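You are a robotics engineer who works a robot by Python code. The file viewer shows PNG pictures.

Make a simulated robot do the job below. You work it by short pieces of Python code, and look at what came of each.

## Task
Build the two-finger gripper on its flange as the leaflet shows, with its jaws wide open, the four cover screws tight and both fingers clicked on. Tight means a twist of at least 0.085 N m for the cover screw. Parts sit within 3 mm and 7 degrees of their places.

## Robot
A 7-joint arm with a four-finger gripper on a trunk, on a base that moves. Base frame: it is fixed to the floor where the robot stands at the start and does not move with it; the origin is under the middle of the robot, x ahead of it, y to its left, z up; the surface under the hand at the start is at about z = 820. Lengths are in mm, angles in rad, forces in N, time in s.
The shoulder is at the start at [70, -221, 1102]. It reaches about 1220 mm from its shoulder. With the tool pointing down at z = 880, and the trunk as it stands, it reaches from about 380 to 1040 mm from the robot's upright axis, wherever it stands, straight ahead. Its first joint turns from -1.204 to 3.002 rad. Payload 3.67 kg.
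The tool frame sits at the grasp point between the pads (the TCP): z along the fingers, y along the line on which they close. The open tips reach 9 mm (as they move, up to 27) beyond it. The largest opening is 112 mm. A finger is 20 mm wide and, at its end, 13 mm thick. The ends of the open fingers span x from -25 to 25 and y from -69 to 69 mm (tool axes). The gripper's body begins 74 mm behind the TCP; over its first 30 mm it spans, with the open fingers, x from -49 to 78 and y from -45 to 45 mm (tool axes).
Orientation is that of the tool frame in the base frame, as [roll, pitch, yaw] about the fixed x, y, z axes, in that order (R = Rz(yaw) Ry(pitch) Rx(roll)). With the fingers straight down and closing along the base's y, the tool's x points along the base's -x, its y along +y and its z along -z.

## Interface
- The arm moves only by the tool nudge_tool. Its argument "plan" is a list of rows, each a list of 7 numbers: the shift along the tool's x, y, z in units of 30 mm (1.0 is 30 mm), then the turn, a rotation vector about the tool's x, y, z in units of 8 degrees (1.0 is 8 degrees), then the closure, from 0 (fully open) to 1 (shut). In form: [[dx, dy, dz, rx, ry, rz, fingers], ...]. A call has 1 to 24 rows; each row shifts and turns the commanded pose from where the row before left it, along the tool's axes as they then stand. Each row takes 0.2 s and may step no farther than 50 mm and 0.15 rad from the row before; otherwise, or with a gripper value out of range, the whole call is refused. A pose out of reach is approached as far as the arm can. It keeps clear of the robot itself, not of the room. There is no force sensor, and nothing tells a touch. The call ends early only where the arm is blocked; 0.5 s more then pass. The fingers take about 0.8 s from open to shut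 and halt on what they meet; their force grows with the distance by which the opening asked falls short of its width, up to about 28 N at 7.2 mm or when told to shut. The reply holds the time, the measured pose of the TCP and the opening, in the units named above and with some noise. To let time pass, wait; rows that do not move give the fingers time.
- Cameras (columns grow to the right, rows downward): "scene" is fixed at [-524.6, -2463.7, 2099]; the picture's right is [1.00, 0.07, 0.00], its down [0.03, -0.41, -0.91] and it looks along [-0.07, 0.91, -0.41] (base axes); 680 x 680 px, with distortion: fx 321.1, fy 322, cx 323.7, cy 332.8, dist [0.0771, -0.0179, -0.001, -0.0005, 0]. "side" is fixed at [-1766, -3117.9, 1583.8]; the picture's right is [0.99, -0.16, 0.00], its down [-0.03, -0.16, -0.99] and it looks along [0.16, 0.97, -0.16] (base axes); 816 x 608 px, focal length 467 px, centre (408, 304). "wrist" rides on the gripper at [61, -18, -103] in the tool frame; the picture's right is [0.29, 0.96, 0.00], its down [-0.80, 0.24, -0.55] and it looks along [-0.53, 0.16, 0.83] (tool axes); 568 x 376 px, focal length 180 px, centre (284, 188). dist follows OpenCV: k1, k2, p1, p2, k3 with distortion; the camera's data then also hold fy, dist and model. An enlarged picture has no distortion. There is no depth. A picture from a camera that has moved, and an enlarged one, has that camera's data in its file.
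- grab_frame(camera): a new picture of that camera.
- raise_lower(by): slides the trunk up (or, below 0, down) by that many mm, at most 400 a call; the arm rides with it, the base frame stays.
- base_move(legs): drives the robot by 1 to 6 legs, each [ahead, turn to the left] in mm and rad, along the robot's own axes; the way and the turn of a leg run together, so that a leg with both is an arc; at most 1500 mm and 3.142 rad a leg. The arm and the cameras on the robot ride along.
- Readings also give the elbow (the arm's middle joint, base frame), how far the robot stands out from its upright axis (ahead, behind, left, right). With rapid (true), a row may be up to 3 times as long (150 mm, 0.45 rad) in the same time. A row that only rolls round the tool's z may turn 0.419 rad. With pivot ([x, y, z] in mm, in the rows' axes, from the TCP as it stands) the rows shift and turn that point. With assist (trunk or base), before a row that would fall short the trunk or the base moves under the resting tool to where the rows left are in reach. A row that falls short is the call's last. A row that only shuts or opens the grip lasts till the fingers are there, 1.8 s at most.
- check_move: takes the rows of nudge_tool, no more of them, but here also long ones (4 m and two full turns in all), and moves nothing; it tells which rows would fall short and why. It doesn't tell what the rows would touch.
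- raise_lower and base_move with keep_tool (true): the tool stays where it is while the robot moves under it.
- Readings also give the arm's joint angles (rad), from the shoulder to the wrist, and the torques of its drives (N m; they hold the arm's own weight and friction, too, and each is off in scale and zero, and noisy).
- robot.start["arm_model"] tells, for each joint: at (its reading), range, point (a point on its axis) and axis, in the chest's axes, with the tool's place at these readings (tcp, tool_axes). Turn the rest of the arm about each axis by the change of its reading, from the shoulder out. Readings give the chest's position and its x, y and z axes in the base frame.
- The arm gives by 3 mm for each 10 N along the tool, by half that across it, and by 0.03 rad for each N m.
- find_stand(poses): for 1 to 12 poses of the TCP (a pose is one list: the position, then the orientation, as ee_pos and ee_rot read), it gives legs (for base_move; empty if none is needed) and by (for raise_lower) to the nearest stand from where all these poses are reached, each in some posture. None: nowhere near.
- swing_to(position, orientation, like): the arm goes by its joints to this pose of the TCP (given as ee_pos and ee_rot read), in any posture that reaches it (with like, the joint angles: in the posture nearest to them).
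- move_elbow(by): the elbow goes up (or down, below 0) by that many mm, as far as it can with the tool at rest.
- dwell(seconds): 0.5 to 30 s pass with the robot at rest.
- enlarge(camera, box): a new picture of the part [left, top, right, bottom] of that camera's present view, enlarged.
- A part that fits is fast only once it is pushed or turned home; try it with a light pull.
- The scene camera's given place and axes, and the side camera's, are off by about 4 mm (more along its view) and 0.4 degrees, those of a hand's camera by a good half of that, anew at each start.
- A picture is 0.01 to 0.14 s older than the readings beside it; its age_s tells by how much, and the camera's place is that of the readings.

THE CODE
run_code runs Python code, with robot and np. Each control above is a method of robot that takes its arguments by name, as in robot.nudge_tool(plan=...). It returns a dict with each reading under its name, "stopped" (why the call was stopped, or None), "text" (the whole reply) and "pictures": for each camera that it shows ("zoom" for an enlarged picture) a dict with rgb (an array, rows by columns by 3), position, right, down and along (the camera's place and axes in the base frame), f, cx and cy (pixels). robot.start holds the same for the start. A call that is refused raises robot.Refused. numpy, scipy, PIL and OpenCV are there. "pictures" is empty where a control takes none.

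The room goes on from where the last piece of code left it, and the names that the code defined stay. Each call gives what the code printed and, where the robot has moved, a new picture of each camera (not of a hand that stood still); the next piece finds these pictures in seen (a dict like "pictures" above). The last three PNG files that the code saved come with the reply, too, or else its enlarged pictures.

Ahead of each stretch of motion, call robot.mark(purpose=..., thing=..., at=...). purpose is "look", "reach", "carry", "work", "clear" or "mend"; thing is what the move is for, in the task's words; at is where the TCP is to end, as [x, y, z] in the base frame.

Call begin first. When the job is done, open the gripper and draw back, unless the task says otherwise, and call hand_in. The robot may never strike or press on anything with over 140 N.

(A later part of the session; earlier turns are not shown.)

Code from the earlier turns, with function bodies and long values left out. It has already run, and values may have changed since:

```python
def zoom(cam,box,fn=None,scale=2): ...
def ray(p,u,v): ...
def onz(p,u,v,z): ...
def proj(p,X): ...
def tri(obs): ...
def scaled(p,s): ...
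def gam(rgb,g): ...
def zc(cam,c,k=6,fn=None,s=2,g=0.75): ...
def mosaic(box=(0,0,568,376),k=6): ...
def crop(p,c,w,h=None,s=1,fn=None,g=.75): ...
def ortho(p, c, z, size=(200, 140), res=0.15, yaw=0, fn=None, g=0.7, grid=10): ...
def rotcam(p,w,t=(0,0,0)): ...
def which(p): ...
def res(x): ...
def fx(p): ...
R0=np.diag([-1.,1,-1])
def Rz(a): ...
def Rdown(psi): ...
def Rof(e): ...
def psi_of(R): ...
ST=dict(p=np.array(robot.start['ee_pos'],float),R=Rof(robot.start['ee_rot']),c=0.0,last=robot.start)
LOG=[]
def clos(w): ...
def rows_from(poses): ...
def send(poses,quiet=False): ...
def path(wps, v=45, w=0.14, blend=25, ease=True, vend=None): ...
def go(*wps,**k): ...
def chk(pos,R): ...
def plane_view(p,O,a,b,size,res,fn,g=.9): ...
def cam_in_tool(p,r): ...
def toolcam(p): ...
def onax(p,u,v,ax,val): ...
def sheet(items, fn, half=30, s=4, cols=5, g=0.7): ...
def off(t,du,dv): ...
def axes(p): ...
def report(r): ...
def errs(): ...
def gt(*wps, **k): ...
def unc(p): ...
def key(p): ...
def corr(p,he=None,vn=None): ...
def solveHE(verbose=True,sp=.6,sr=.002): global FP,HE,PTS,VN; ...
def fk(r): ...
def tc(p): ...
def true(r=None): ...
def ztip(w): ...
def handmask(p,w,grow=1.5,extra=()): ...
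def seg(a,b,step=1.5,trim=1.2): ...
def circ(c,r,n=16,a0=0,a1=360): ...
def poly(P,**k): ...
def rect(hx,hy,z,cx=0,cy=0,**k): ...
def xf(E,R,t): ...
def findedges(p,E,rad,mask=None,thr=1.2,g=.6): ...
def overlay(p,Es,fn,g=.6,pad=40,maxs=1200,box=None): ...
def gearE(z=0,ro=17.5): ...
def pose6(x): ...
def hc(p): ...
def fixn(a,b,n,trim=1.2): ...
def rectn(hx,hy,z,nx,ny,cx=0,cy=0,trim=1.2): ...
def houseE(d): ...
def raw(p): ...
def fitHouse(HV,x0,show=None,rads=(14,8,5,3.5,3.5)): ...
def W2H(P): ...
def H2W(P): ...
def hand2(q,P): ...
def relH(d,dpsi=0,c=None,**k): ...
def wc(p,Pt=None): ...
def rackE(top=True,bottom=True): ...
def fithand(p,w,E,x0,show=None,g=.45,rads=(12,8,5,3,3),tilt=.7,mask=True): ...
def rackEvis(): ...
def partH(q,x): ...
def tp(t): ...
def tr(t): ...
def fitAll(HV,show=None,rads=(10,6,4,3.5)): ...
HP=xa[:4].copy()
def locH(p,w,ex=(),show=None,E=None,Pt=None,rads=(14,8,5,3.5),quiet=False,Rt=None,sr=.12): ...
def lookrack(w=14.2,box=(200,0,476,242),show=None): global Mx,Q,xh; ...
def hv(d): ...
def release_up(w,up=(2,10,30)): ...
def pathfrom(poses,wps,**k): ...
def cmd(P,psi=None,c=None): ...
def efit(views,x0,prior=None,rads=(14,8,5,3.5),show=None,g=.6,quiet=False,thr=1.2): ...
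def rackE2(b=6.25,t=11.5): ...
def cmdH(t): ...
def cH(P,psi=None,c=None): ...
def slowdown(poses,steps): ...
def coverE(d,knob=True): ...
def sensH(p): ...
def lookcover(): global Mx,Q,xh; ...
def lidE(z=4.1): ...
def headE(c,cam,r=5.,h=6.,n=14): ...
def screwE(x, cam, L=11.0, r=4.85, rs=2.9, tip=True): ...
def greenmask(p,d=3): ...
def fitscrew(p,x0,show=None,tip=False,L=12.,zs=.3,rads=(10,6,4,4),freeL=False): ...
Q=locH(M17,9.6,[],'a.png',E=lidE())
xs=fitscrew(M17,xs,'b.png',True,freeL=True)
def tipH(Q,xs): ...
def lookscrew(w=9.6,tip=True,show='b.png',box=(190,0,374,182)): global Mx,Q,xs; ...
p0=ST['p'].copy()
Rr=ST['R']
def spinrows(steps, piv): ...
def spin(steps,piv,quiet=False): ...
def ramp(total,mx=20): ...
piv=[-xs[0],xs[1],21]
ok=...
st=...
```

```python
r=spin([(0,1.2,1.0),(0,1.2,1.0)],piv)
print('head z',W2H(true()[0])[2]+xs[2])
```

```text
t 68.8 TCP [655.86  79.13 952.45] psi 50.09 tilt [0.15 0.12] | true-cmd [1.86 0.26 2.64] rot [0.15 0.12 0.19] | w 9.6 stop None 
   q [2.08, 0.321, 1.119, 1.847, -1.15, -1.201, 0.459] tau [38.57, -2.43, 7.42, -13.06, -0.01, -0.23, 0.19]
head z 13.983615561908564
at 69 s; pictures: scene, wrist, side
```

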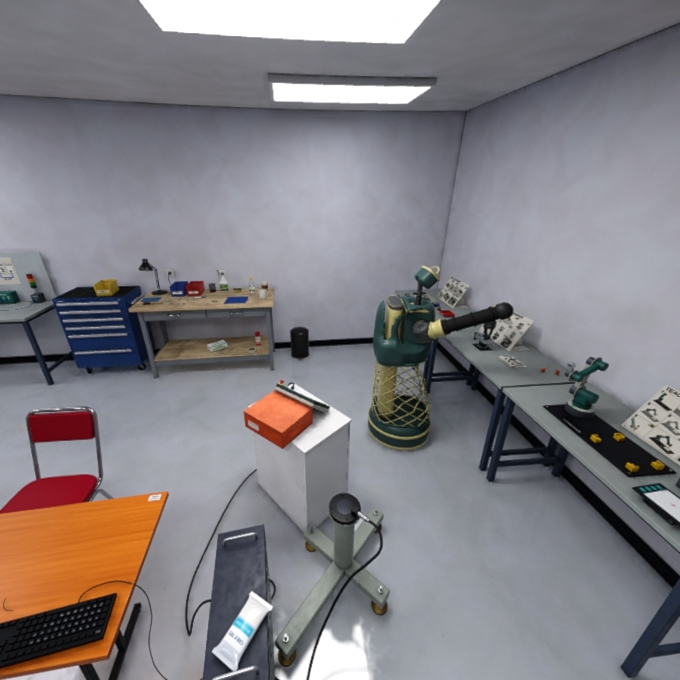

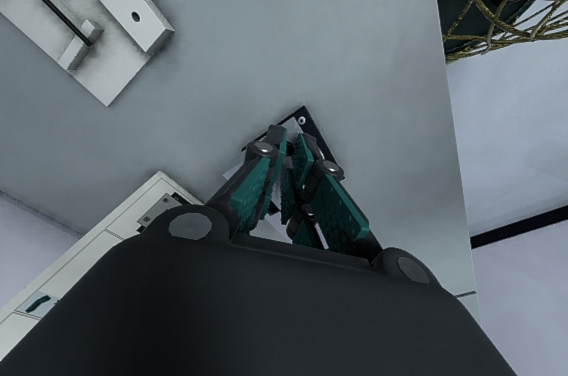

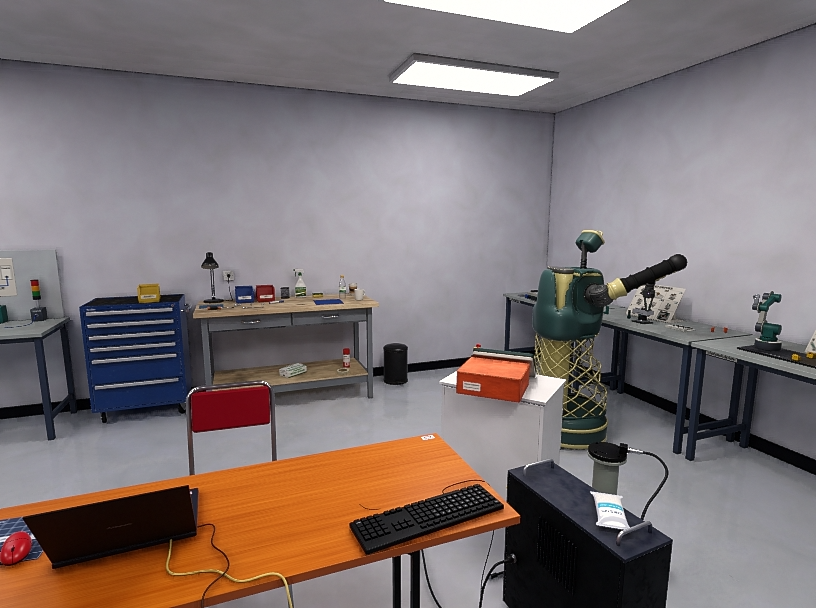

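```python
r=spin([(a,0,1.0) for a in ramp(135,8.5)],piv)
lookscrew(tip=False)
print(r['text'])
```

```text
t 72.7 TCP [649.62  58.77 951.71] psi -84.99 tilt [ 0.18 -0.13] | true-cmd [ 2.36 -0.7   1.9 ] rot [ 0.18 -0.13  0.11] | w 9.6 stop None 
   q [2.368, 0.159, 0.763, 1.888, -0.81, -0.89, 2.59] tau [34.54, 0.49, 4.23, -15.07, 0.15, -0.19, 0.2]
edges [8] med 0.26 in 1.0
hand [-25.69 -72.14  34.46] psi -95.6 screw in hand [-11.04   0.32 -21.22  -0.     0.    12.3 ] head [-24.27 -61.12  13.27] tip [-24.24 -61.06  -5.03]
time_s: 72.7
ee_pos: [649.5, 58.1, 951.8]
ee_rot: [3.139, -0.002, 1.658]
gripper_width: 9.6
joint angles: [2.368, 0.159, 0.763, 1.888, -0.81, -0.89, 2.59]
joint torques: [34.54, 0.49, 4.23, -15.07, 0.15, -0.19, 0.2]
elbow: [449.8, -278.9, 1454.6]
joints allow a turn about the tool's z of: [1.047, -5.934]
trunk travel left (down, up): [-550.0, 290.0]
robot x, y, heading: [-1.2, 2.2, 0.001]
stands out: [712.0, 280.0, 300.0, 363.0]
chest position: [0.8, -0.0, 1101.6]
chest axes: [[1.0, 0.0001, 0.0003], [-0.0001, 1.0, 0.0], [-0.0003, 0.0, 1.0]]
at 73 s; pictures: scene, wrist, side, b.png
```

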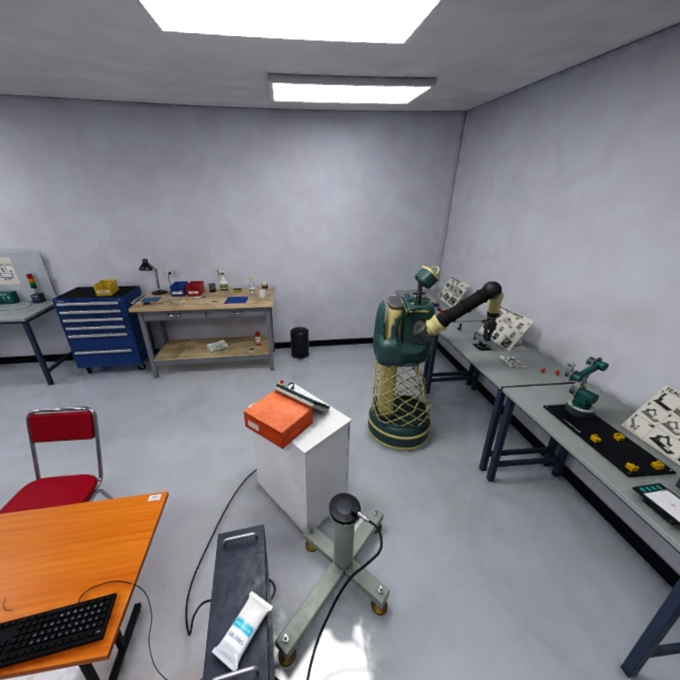

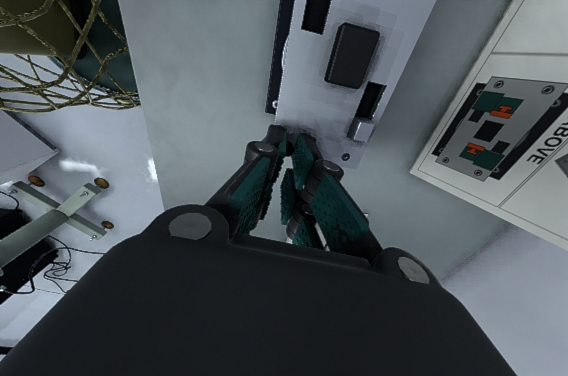

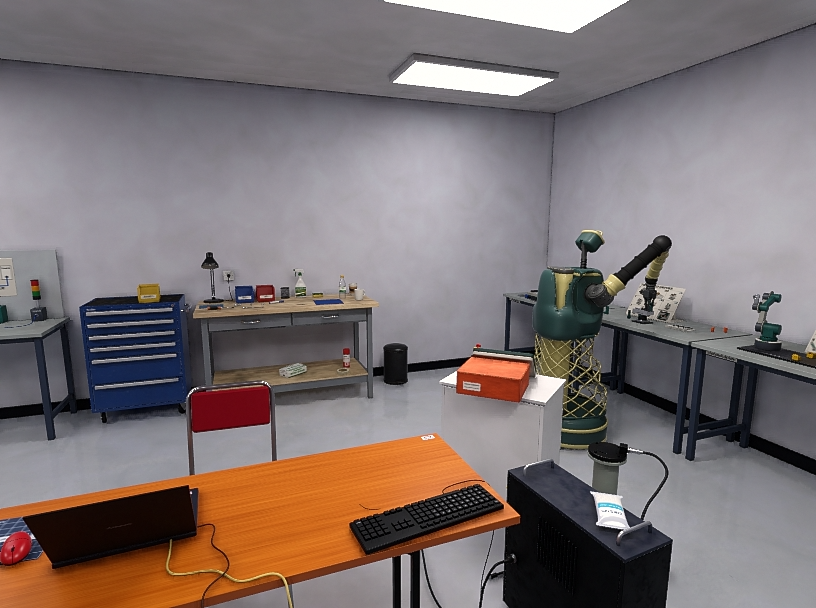

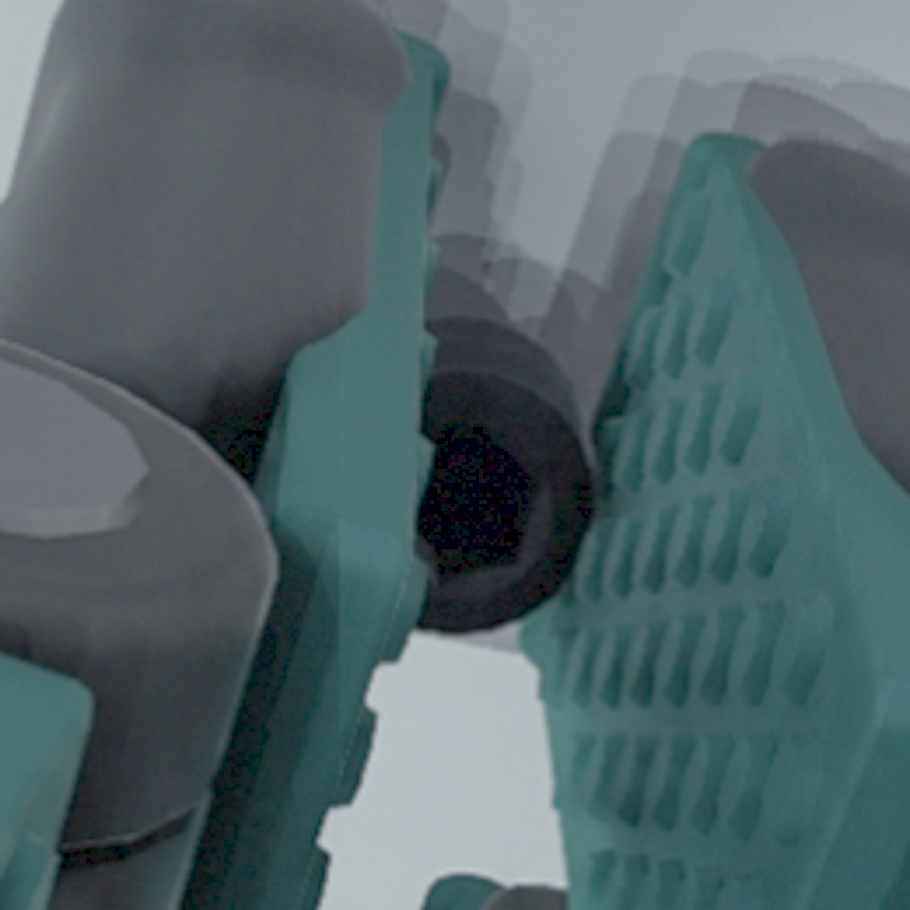

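```python
def rollback(total,piv,lift,wopen=36,dshift=(0,0,0),close=True):
    # open, roll back about the tool's own axis, move onto the new place of the orbit, shut
    p,R=ST['p'].copy(),ST['R'].copy();piv=np.array(piv,float)
    P=p+R@piv+np.array(dshift,float);Rn=R@Rz(-total);pn=P-Rn@piv+[0,0,lift]
    p1=p+[0,0,lift+.8];c=clos(wopen)
    poses=[(p+[0,0,lift*.7],R,clos(18)),(p1,R@Rz(-3),c)]
    a=3+np.cumsum(ramp(total-3-7,23.5))
    poses+=[(p1,R@Rz(-t),c) for t in a]
    poses+=[((p1+3*pn)/4,R@Rz(-(total-1.5)),clos(wopen-6)),(pn,Rn,clos(20))]
    if close:poses+=[(pn,Rn,1.0)]
    return poses
def sendroll(poses,quiet=False):
    rows=rows_from(poses)
    for row in rows:
        for i in range(6):
            if abs(row[i])<1e-7:row[i]=0.
    assert len(rows)<=24,len(rows)
    r=robot.nudge_tool(plan=rows)
    ST['p'],ST['R'],ST['c']=np.array(poses[-1][0],float),poses[-1][1],poses[-1][2];ST['last']=r
    LOG.append(dict(p=ST['p'].copy(),R=ST['R'].copy(),c=ST['c'],r={k:v for k,v in r.items() if k!='pictures'}))
    if r['stopped']:print('STOPPED',r['text'])
    if not quiet:report(r)
    return r
piv=[11.1,0.3,21]
r=sendroll(rollback(330,piv,2.3))
lookscrew(tip=False)
```

```text
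t 77.5 TCP [644.5   60.12 952.15] psi -115.08 tilt [0.04 0.15] | true-cmd [ 2.87 -0.52  0.04] rot [0.04 0.15 0.02] | w 9.6 stop None 
   q [1.827, 0.435, 1.415, 1.897, -1.361, -1.456, -2.845] tau [42.99, -1.34, 11.27, -11.69, -0.72, -0.47, 0.21]
edges [11] med 0.22 in 0.82
hand [-30.63 -69.5   35.75] psi -125.7 screw in hand [-10.77   0.23 -21.23  -0.01  -0.    12.3 ] head [-24.25 -60.82  14.52] tip [-24.33 -60.76  -3.78]
at 78 s; pictures: scene, wrist, side, b.png
```

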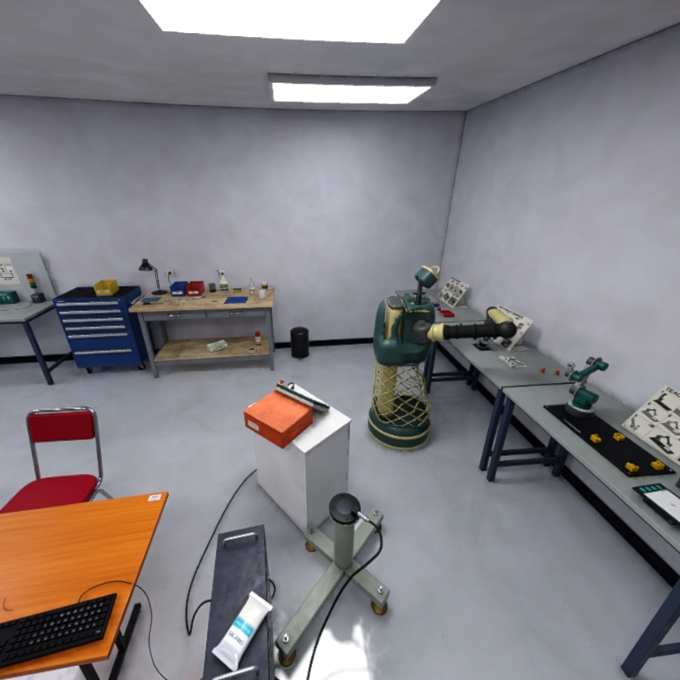

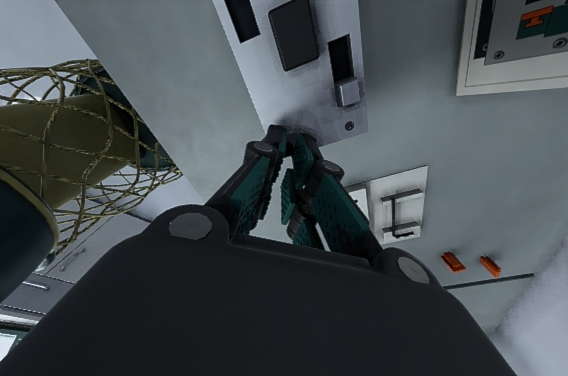

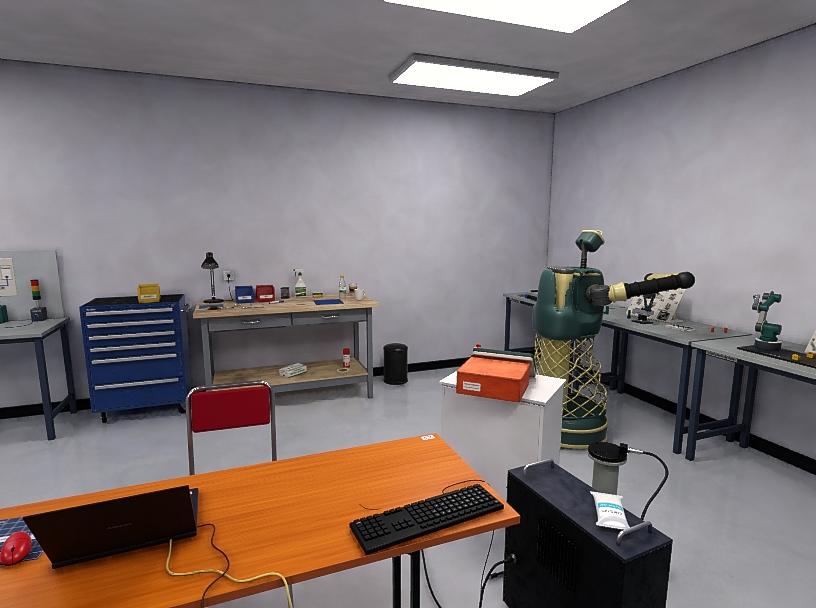

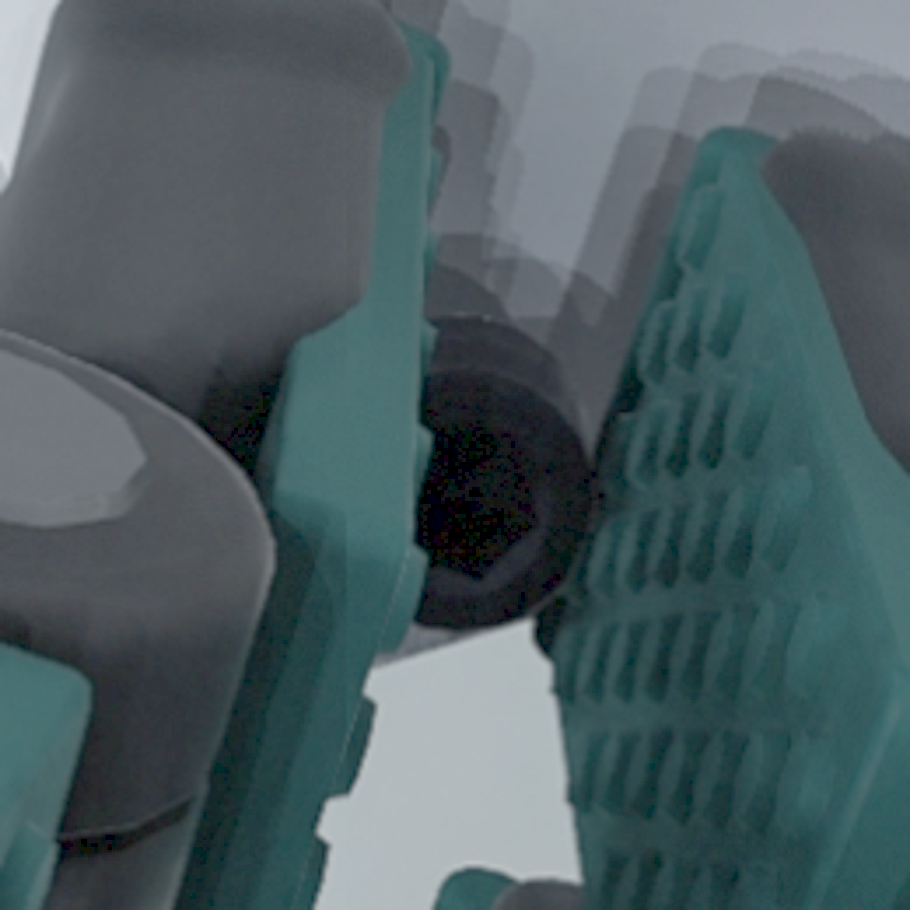

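```python
def turn(total,piv,down,mx=8.55,first=0.):
    A=ramp(total,mx);st=[(a,a/total*down+(first/3 if k<3 else 0),1.0) for k,a in enumerate(A)]
    n=int(np.ceil(len(st)/24));m=int(np.ceil(len(st)/n))
    for i in range(0,len(st),m):
        r=spin(st[i:i+m],piv)
        if r['stopped']:break
    return r
piv=[11.0,0.3,21]
r=turn(330,piv,1.3,first=.7)
lookscrew(tip=False)
zc('side',(647,311),12,'c.png',1.5);
```

```text
t 82.1 TCP [650.87  81.02 952.61] psi 75.47 tilt [0.14 0.23] | true-cmd [ 1.23 -0.01  1.86] rot [0.14 0.23 0.17] | w 9.6 stop None 
   q [2.035, 0.339, 1.173, 1.855, -1.192, -1.244, 0.045] tau [41.48, -0.96, 9.44, -13.02, -0.34, 0.31, 0.17]
t 86.3 TCP [649.14  59.34 952.35] psi -85.05 tilt [0.14 0.07] | true-cmd [ 1.94 -0.14  2.23] rot [0.14 0.07 0.05] | w 9.6 stop None 
   q [2.37, 0.157, 0.759, 1.887, -0.803, -0.89, 2.585] tau [37.4, 2.28, 3.95, -16.42, -0.26, -1.02, 0.12]
edges [8] med 0.18 in 1.0
hand [-25.63 -71.64  34.93] psi -95.7 screw in hand [-10.95   0.14 -21.26  -0.03  -0.01  12.3 ] head [-24.44 -60.69  13.7 ] tip [-24.48 -60.63  -4.6 ]
at 86 s; pictures: scene, wrist, side, b.png, c.png
```

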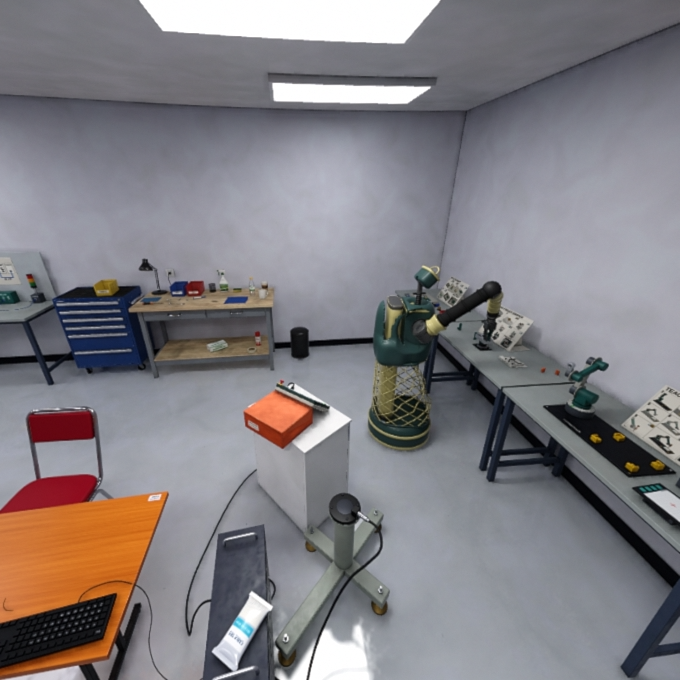

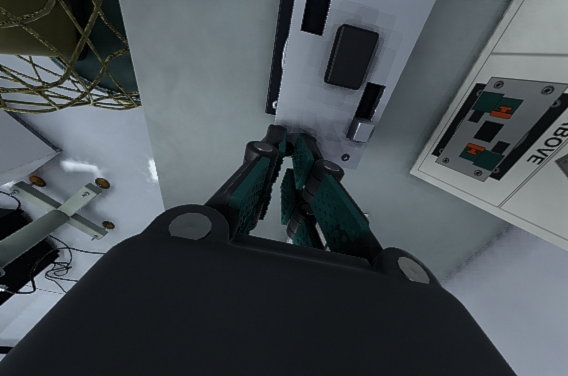

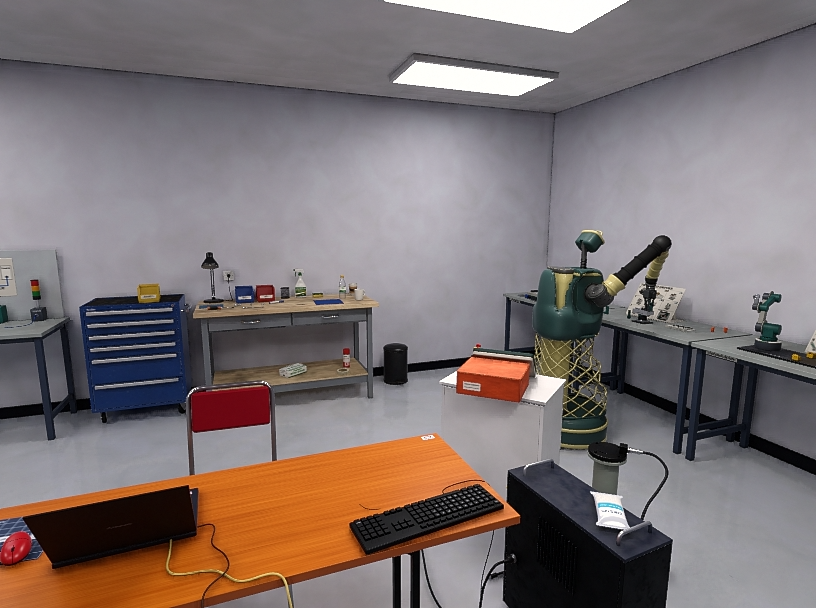

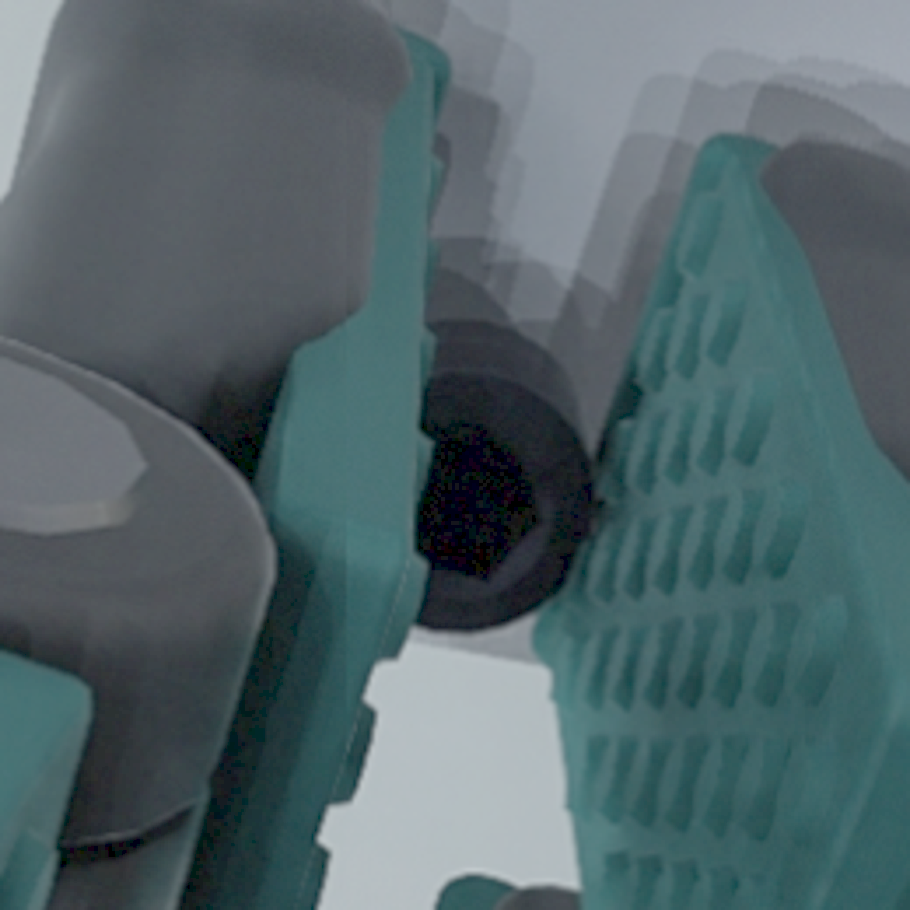

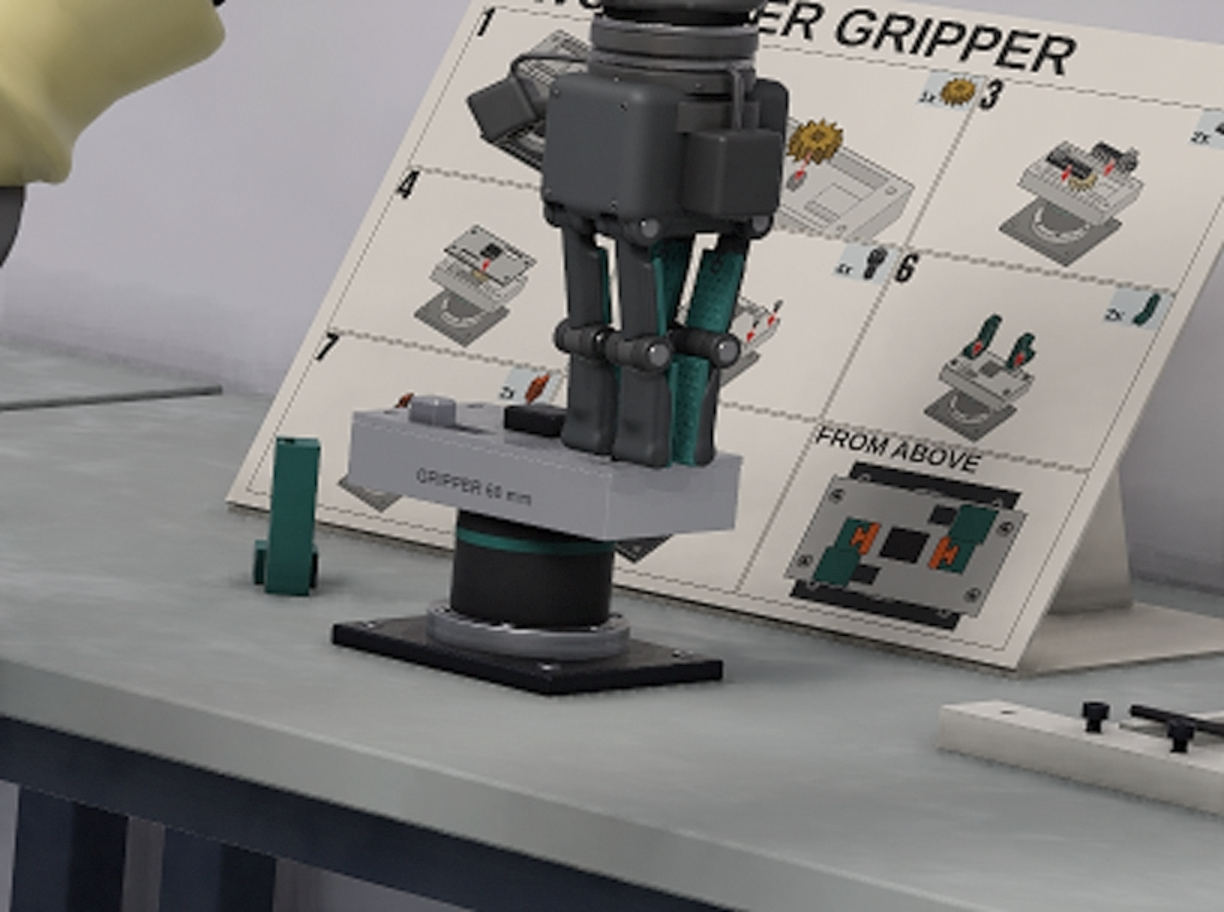

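```python
def headz(Q,xs,hole):
    # height at which the sight line to the head's top passes the hole's axis
    c=Q['position'];d=hand2(Q,xs[:3])-c;t=((np.array(hole[:2])-c[:2])@d[:2])/(d[:2]@d[:2]);P=c+t*d;return P[2],np.linalg.norm(P[:2]-hole[:2])
def look2(hole,show='b.png'):
    global xs
    lookscrew(tip=False,show=show);z,e=headz(Q,xs,hole);print('head top by sight line %.2f (miss %.2f) grip depth %.2f'%(z,e,z-(Q['Pt'][2]-26.1)));return z
HA=np.array([-24.27,-61.1,0])
r=sendroll(rollback(330,piv,0.3))
look2(HA,None)
r=turn(330,piv,0.9,first=0.2)
look2(HA)
```

```text
t 91.3 TCP [643.15  60.52 952.55] psi -115.06 tilt [-0.05 -0.05] | true-cmd [ 1.52 -0.11  2.14] rot [-0.05 -0.05  0.05] | w 8.9 stop None 
   q [1.827, 0.435, 1.417, 1.899, -1.365, -1.457, -2.843] tau [41.54, -2.19, 10.89, -9.3, 0.13, -0.11, 0.17]
edges [9] med 0.64 in 0.67
hand [-30.87 -69.52  35.46] psi -125.7 screw in hand [-11.11   0.27 -21.26  -0.02   0.    12.3 ] head [-24.16 -60.65  14.2 ] tip [-24.17 -60.64  -4.1 ]
head top by sight line 13.05 (miss 0.01) grip depth 3.69
t 95.9 TCP [650.25  80.6  952.68] psi 75.45 tilt [-0.04  0.18] | true-cmd [ 0.6  -0.43  2.93] rot [-0.04  0.18  0.15] | w 8.9 stop None 
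   q [2.033, 0.339, 1.176, 1.854, -1.194, -1.25, 0.047] tau [40.24, -1.05, 8.95, -13.11, -0.61, -0.02, 0.23]
t 100.2 TCP [649.1   59.45 952.6 ] psi -84.95 tilt [0.04 0.01] | true-cmd [ 1.89 -0.03  3.28] rot [0.04 0.01 0.15] | w 8.9 stop None 
   q [2.37, 0.155, 0.759, 1.885, -0.801, -0.892, 2.583] tau [36.36, 1.5, 5.02, -15.39, 0.28, -0.71, 0.23]
edges [8] med 0.45 in 0.88
hand [-25.67 -71.79  35.01] psi -95.5 screw in hand [-11.54   0.04 -21.33  -0.05  -0.01  12.3 ] head [-24.54 -60.29  13.69] tip [-24.57 -60.28  -4.61]
head top by sight line 11.55 (miss 0.05) grip depth 2.64
at 100 s; pictures: scene, wrist, side, b.png
```

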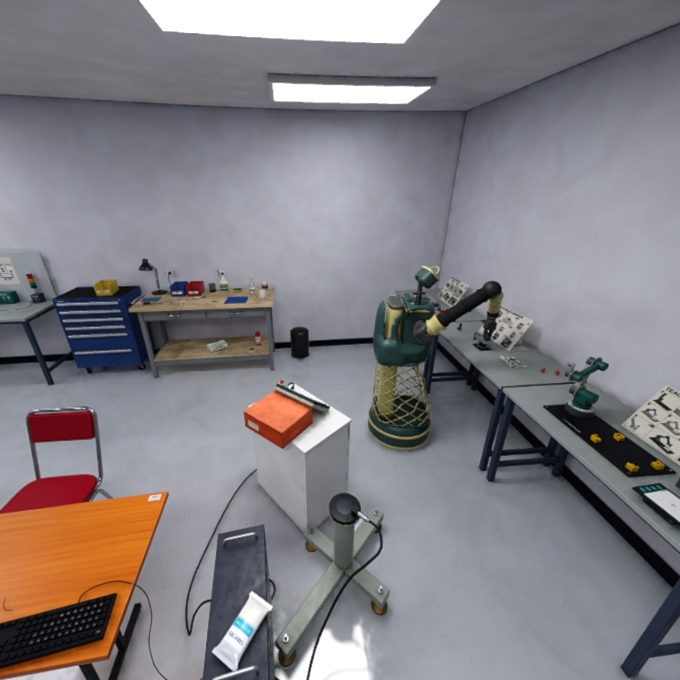

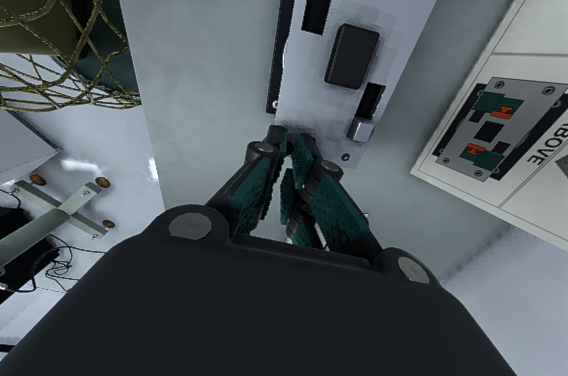

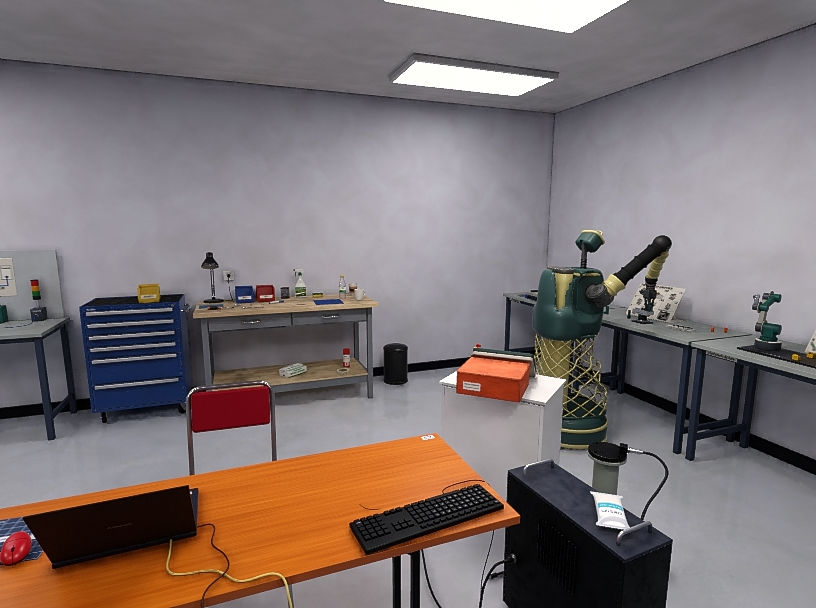

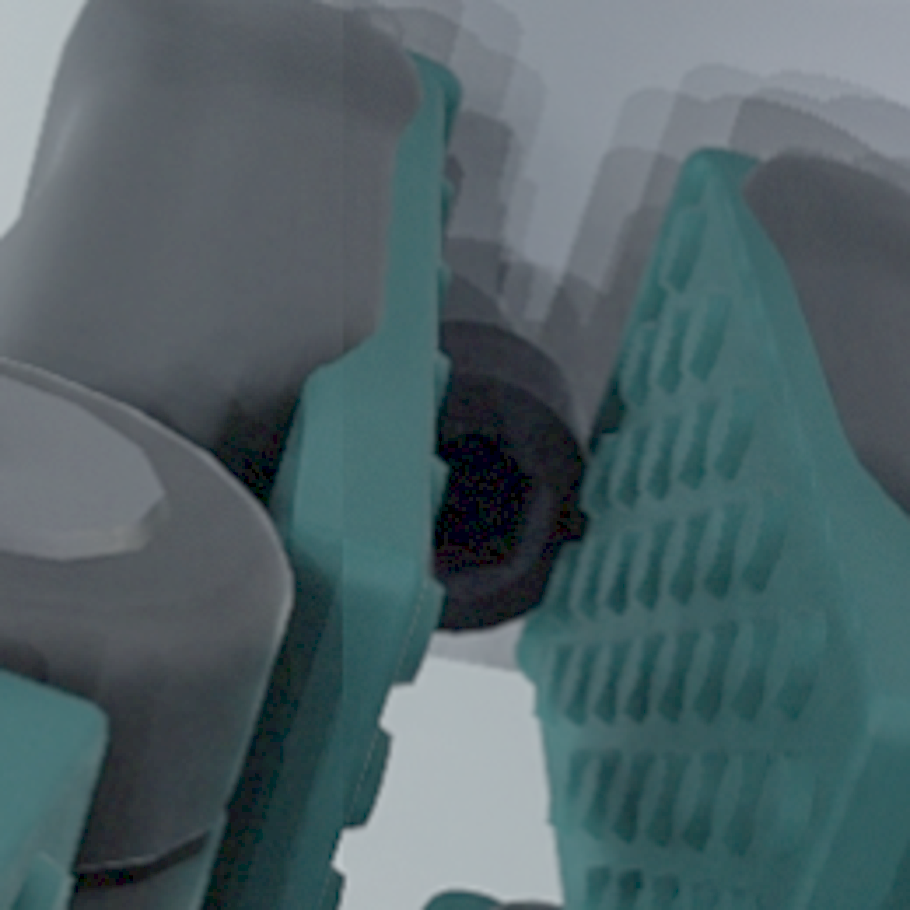

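```python
def fixedH(cam,k=12,s=1.5):
    p=zc(cam,{'side':(645,316),'scene':(481,340)}[cam],k,None,s);q=fx(p);Rh=Rz(HP[3])
    q['position']=W2H(q['position'])
    for kk in('right','down','along'):q[kk]=Rh.T@q[kk]
    E=np.vstack([fixn((-37,-70,-28),(-37,70,-28),30),fixn((-37,-70,-28),(37,-70,-28),20),fixn((-37,70,-28),(-37,70,4),10),fixn((37,-70,-28),(37,-70,4),10),fixn((-37,-70,4.1),(-37,70,4.1),30),fixn((-37,-70,4.1),(37,-70,4.1),20),fixn((-37,-70,-28),(-37,-70,4),10)])
    x=efit([(q,None,lambda x:xf(E,np.eye(3),x[0]*q['right']+x[1]*q['down']))],[0,0],None,rads=(12,8,5,4),quiet=True,thr=.6)
    q['position']=q['position']-x[0]*q['right']-x[1]*q['down'];return q,E,x
def tipsE(Q,w):
    zt=ztip(w);E=np.vstack([rectn(10,6.5,-zt,10,7,cx,sy*(w/2+6.5),.1) for cx in(15,-15) for sy in(1,-1)]);return xf(E,Q['Rt']@R0,Q['Pt'])
for cam,fn in(('side','a.png'),('scene','b.png')):
    q,E,x=fixedH(cam);print(x)
    c=proj(q,[-10,-55,5]);overlay(q,[E,tipsE(Q,9)],fn,box=(int(c[0]-150),int(c[1]-130),int(c[0]+150),int(c[1]+100)),g=.6)
```

```text
[-1.89  0.95]
[-2.    0.71]
at 100 s; pictures: a.png, b.png
```

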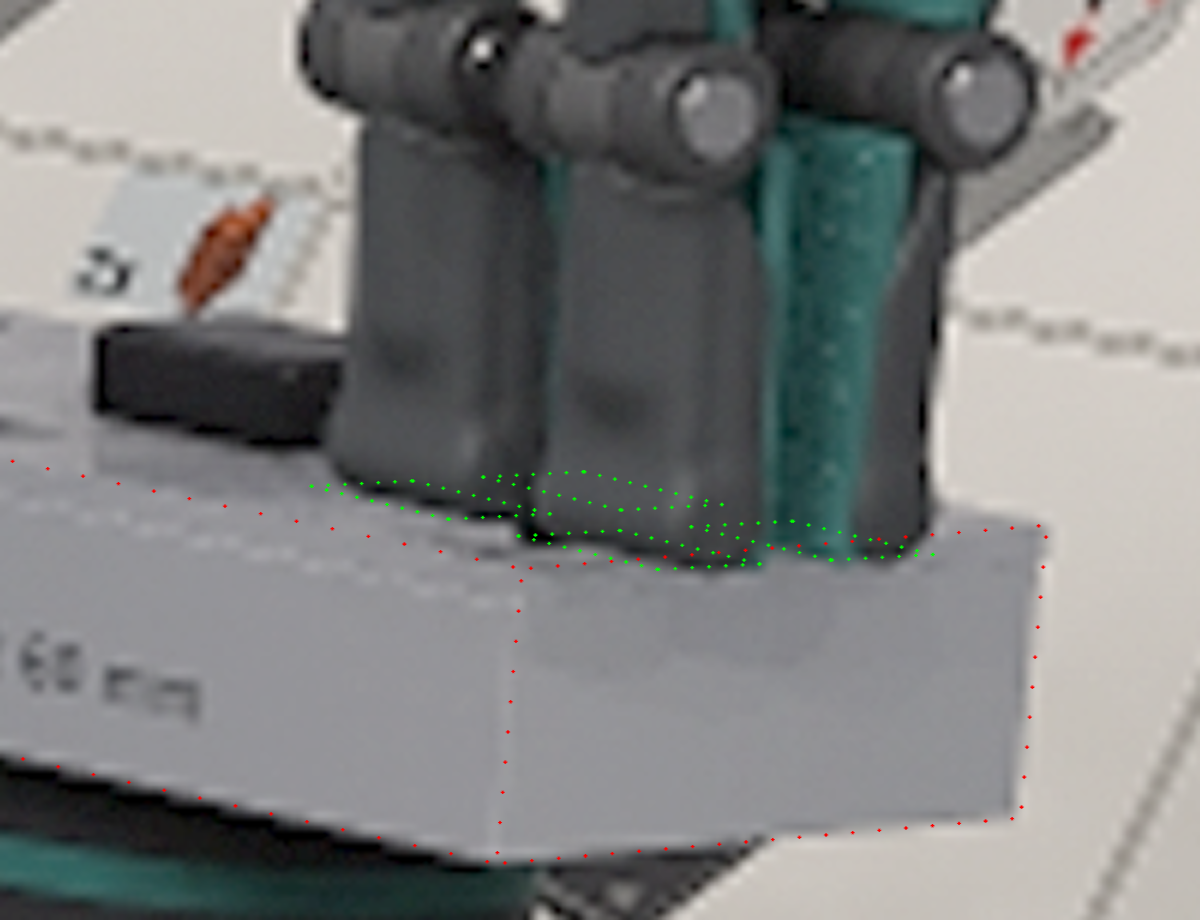

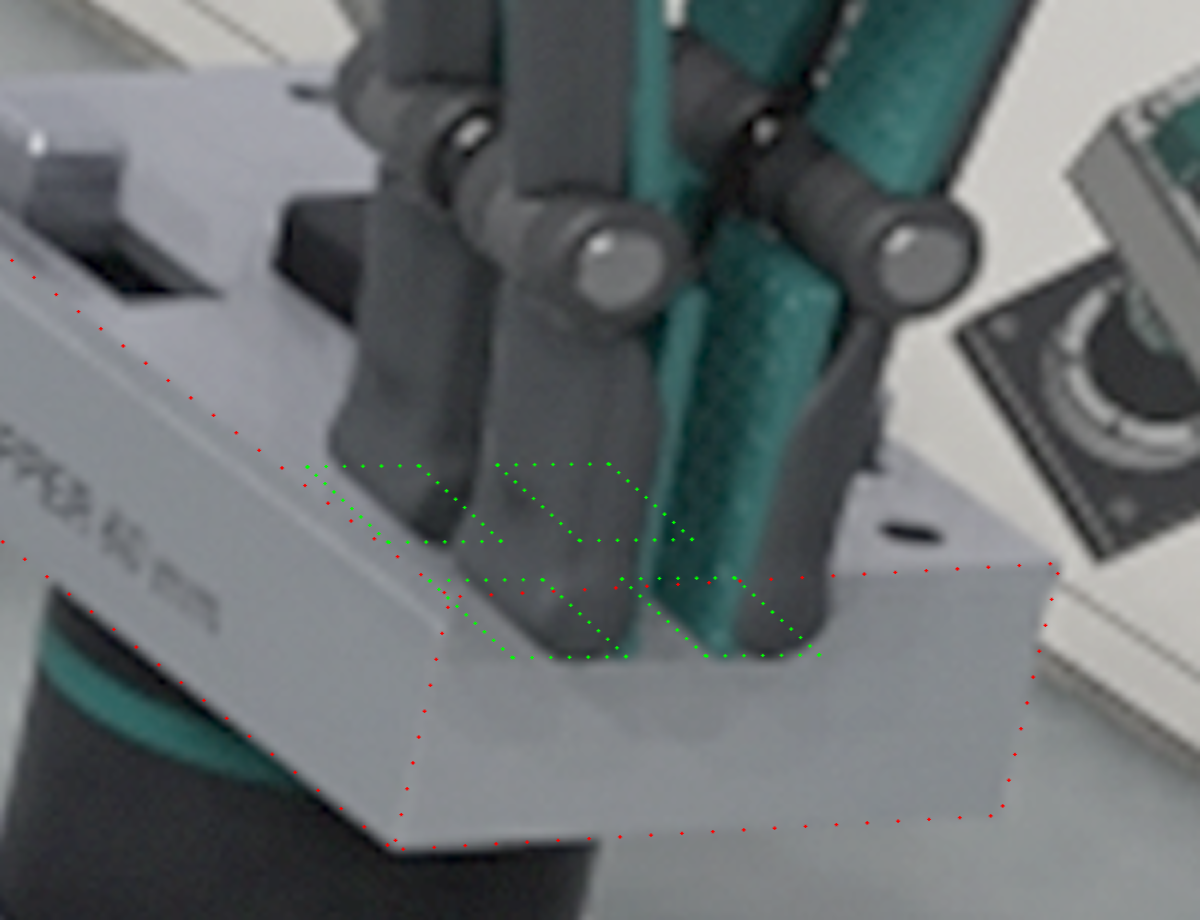

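```python
r=sendroll(rollback(330,piv,1.0,close=False))
Mx=mosaic((190,0,374,182));Q=locH(Mx,20,[[(x,y,z) for x in(5,18) for y in(-6,6) for z in(20,42)]],E=lidE())
def fitfree(Q,hole,z0,show=None):
    m=greenmask(Q)
    x=efit([(Q,m,lambda x:headE(x,Q['position'],4.85,5.8,20))],[hole[0],hole[1],z0],lambda x:(x[:2]-hole[:2])/.1,rads=(10,6,4,4),g=.5,thr=1.)
    if show:
        c=proj(Q,x).astype(int);overlay(Q,[headE(x,Q['position'],4.85,5.8,20)],show,g=.45,box=(c[0]-130,c[1]-140,c[0]+130,c[1]+100),maxs=900)
    return x
print(fitfree(Q,HA,11.5,'b.png'))
q,E,x=fixedH('side');c=proj(q,[-24,-61,5]);overlay(q,[tipsE(Q,20),np.vstack([circ((-24,-61,z),4.85,16) for z in(4.1,11.5)])],'a.png',box=(int(c[0]-100),int(c[1]-90),int(c[0]+100),int(c[1]+60)),g=.6)
```

```text
t 105.1 TCP [642.53  59.71 952.99] psi -114.75 tilt [-0.04 -0.07] | true-cmd [ 0.9  -0.93  2.67] rot [-0.04 -0.07  0.35] | w 20.0 stop None 
   q [1.833, 0.436, 1.414, 1.901, -1.361, -1.454, -2.848] tau [42.33, -2.52, 11.33, -9.94, -0.03, 0.03, 0.27]
edges [132] med 0.39 in 0.95
corr [-0.12  0.21  0.01  0.07  0.03  0.07] hand in housing [-31.62 -70.08  35.71] psi -125.38 tilt [ 0.02 -0.03]
edges [29] med 0.4 in 1.0
[-24.37 -61.06  11.83]
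at 105 s; pictures: scene, wrist, side, b.png, a.png
```

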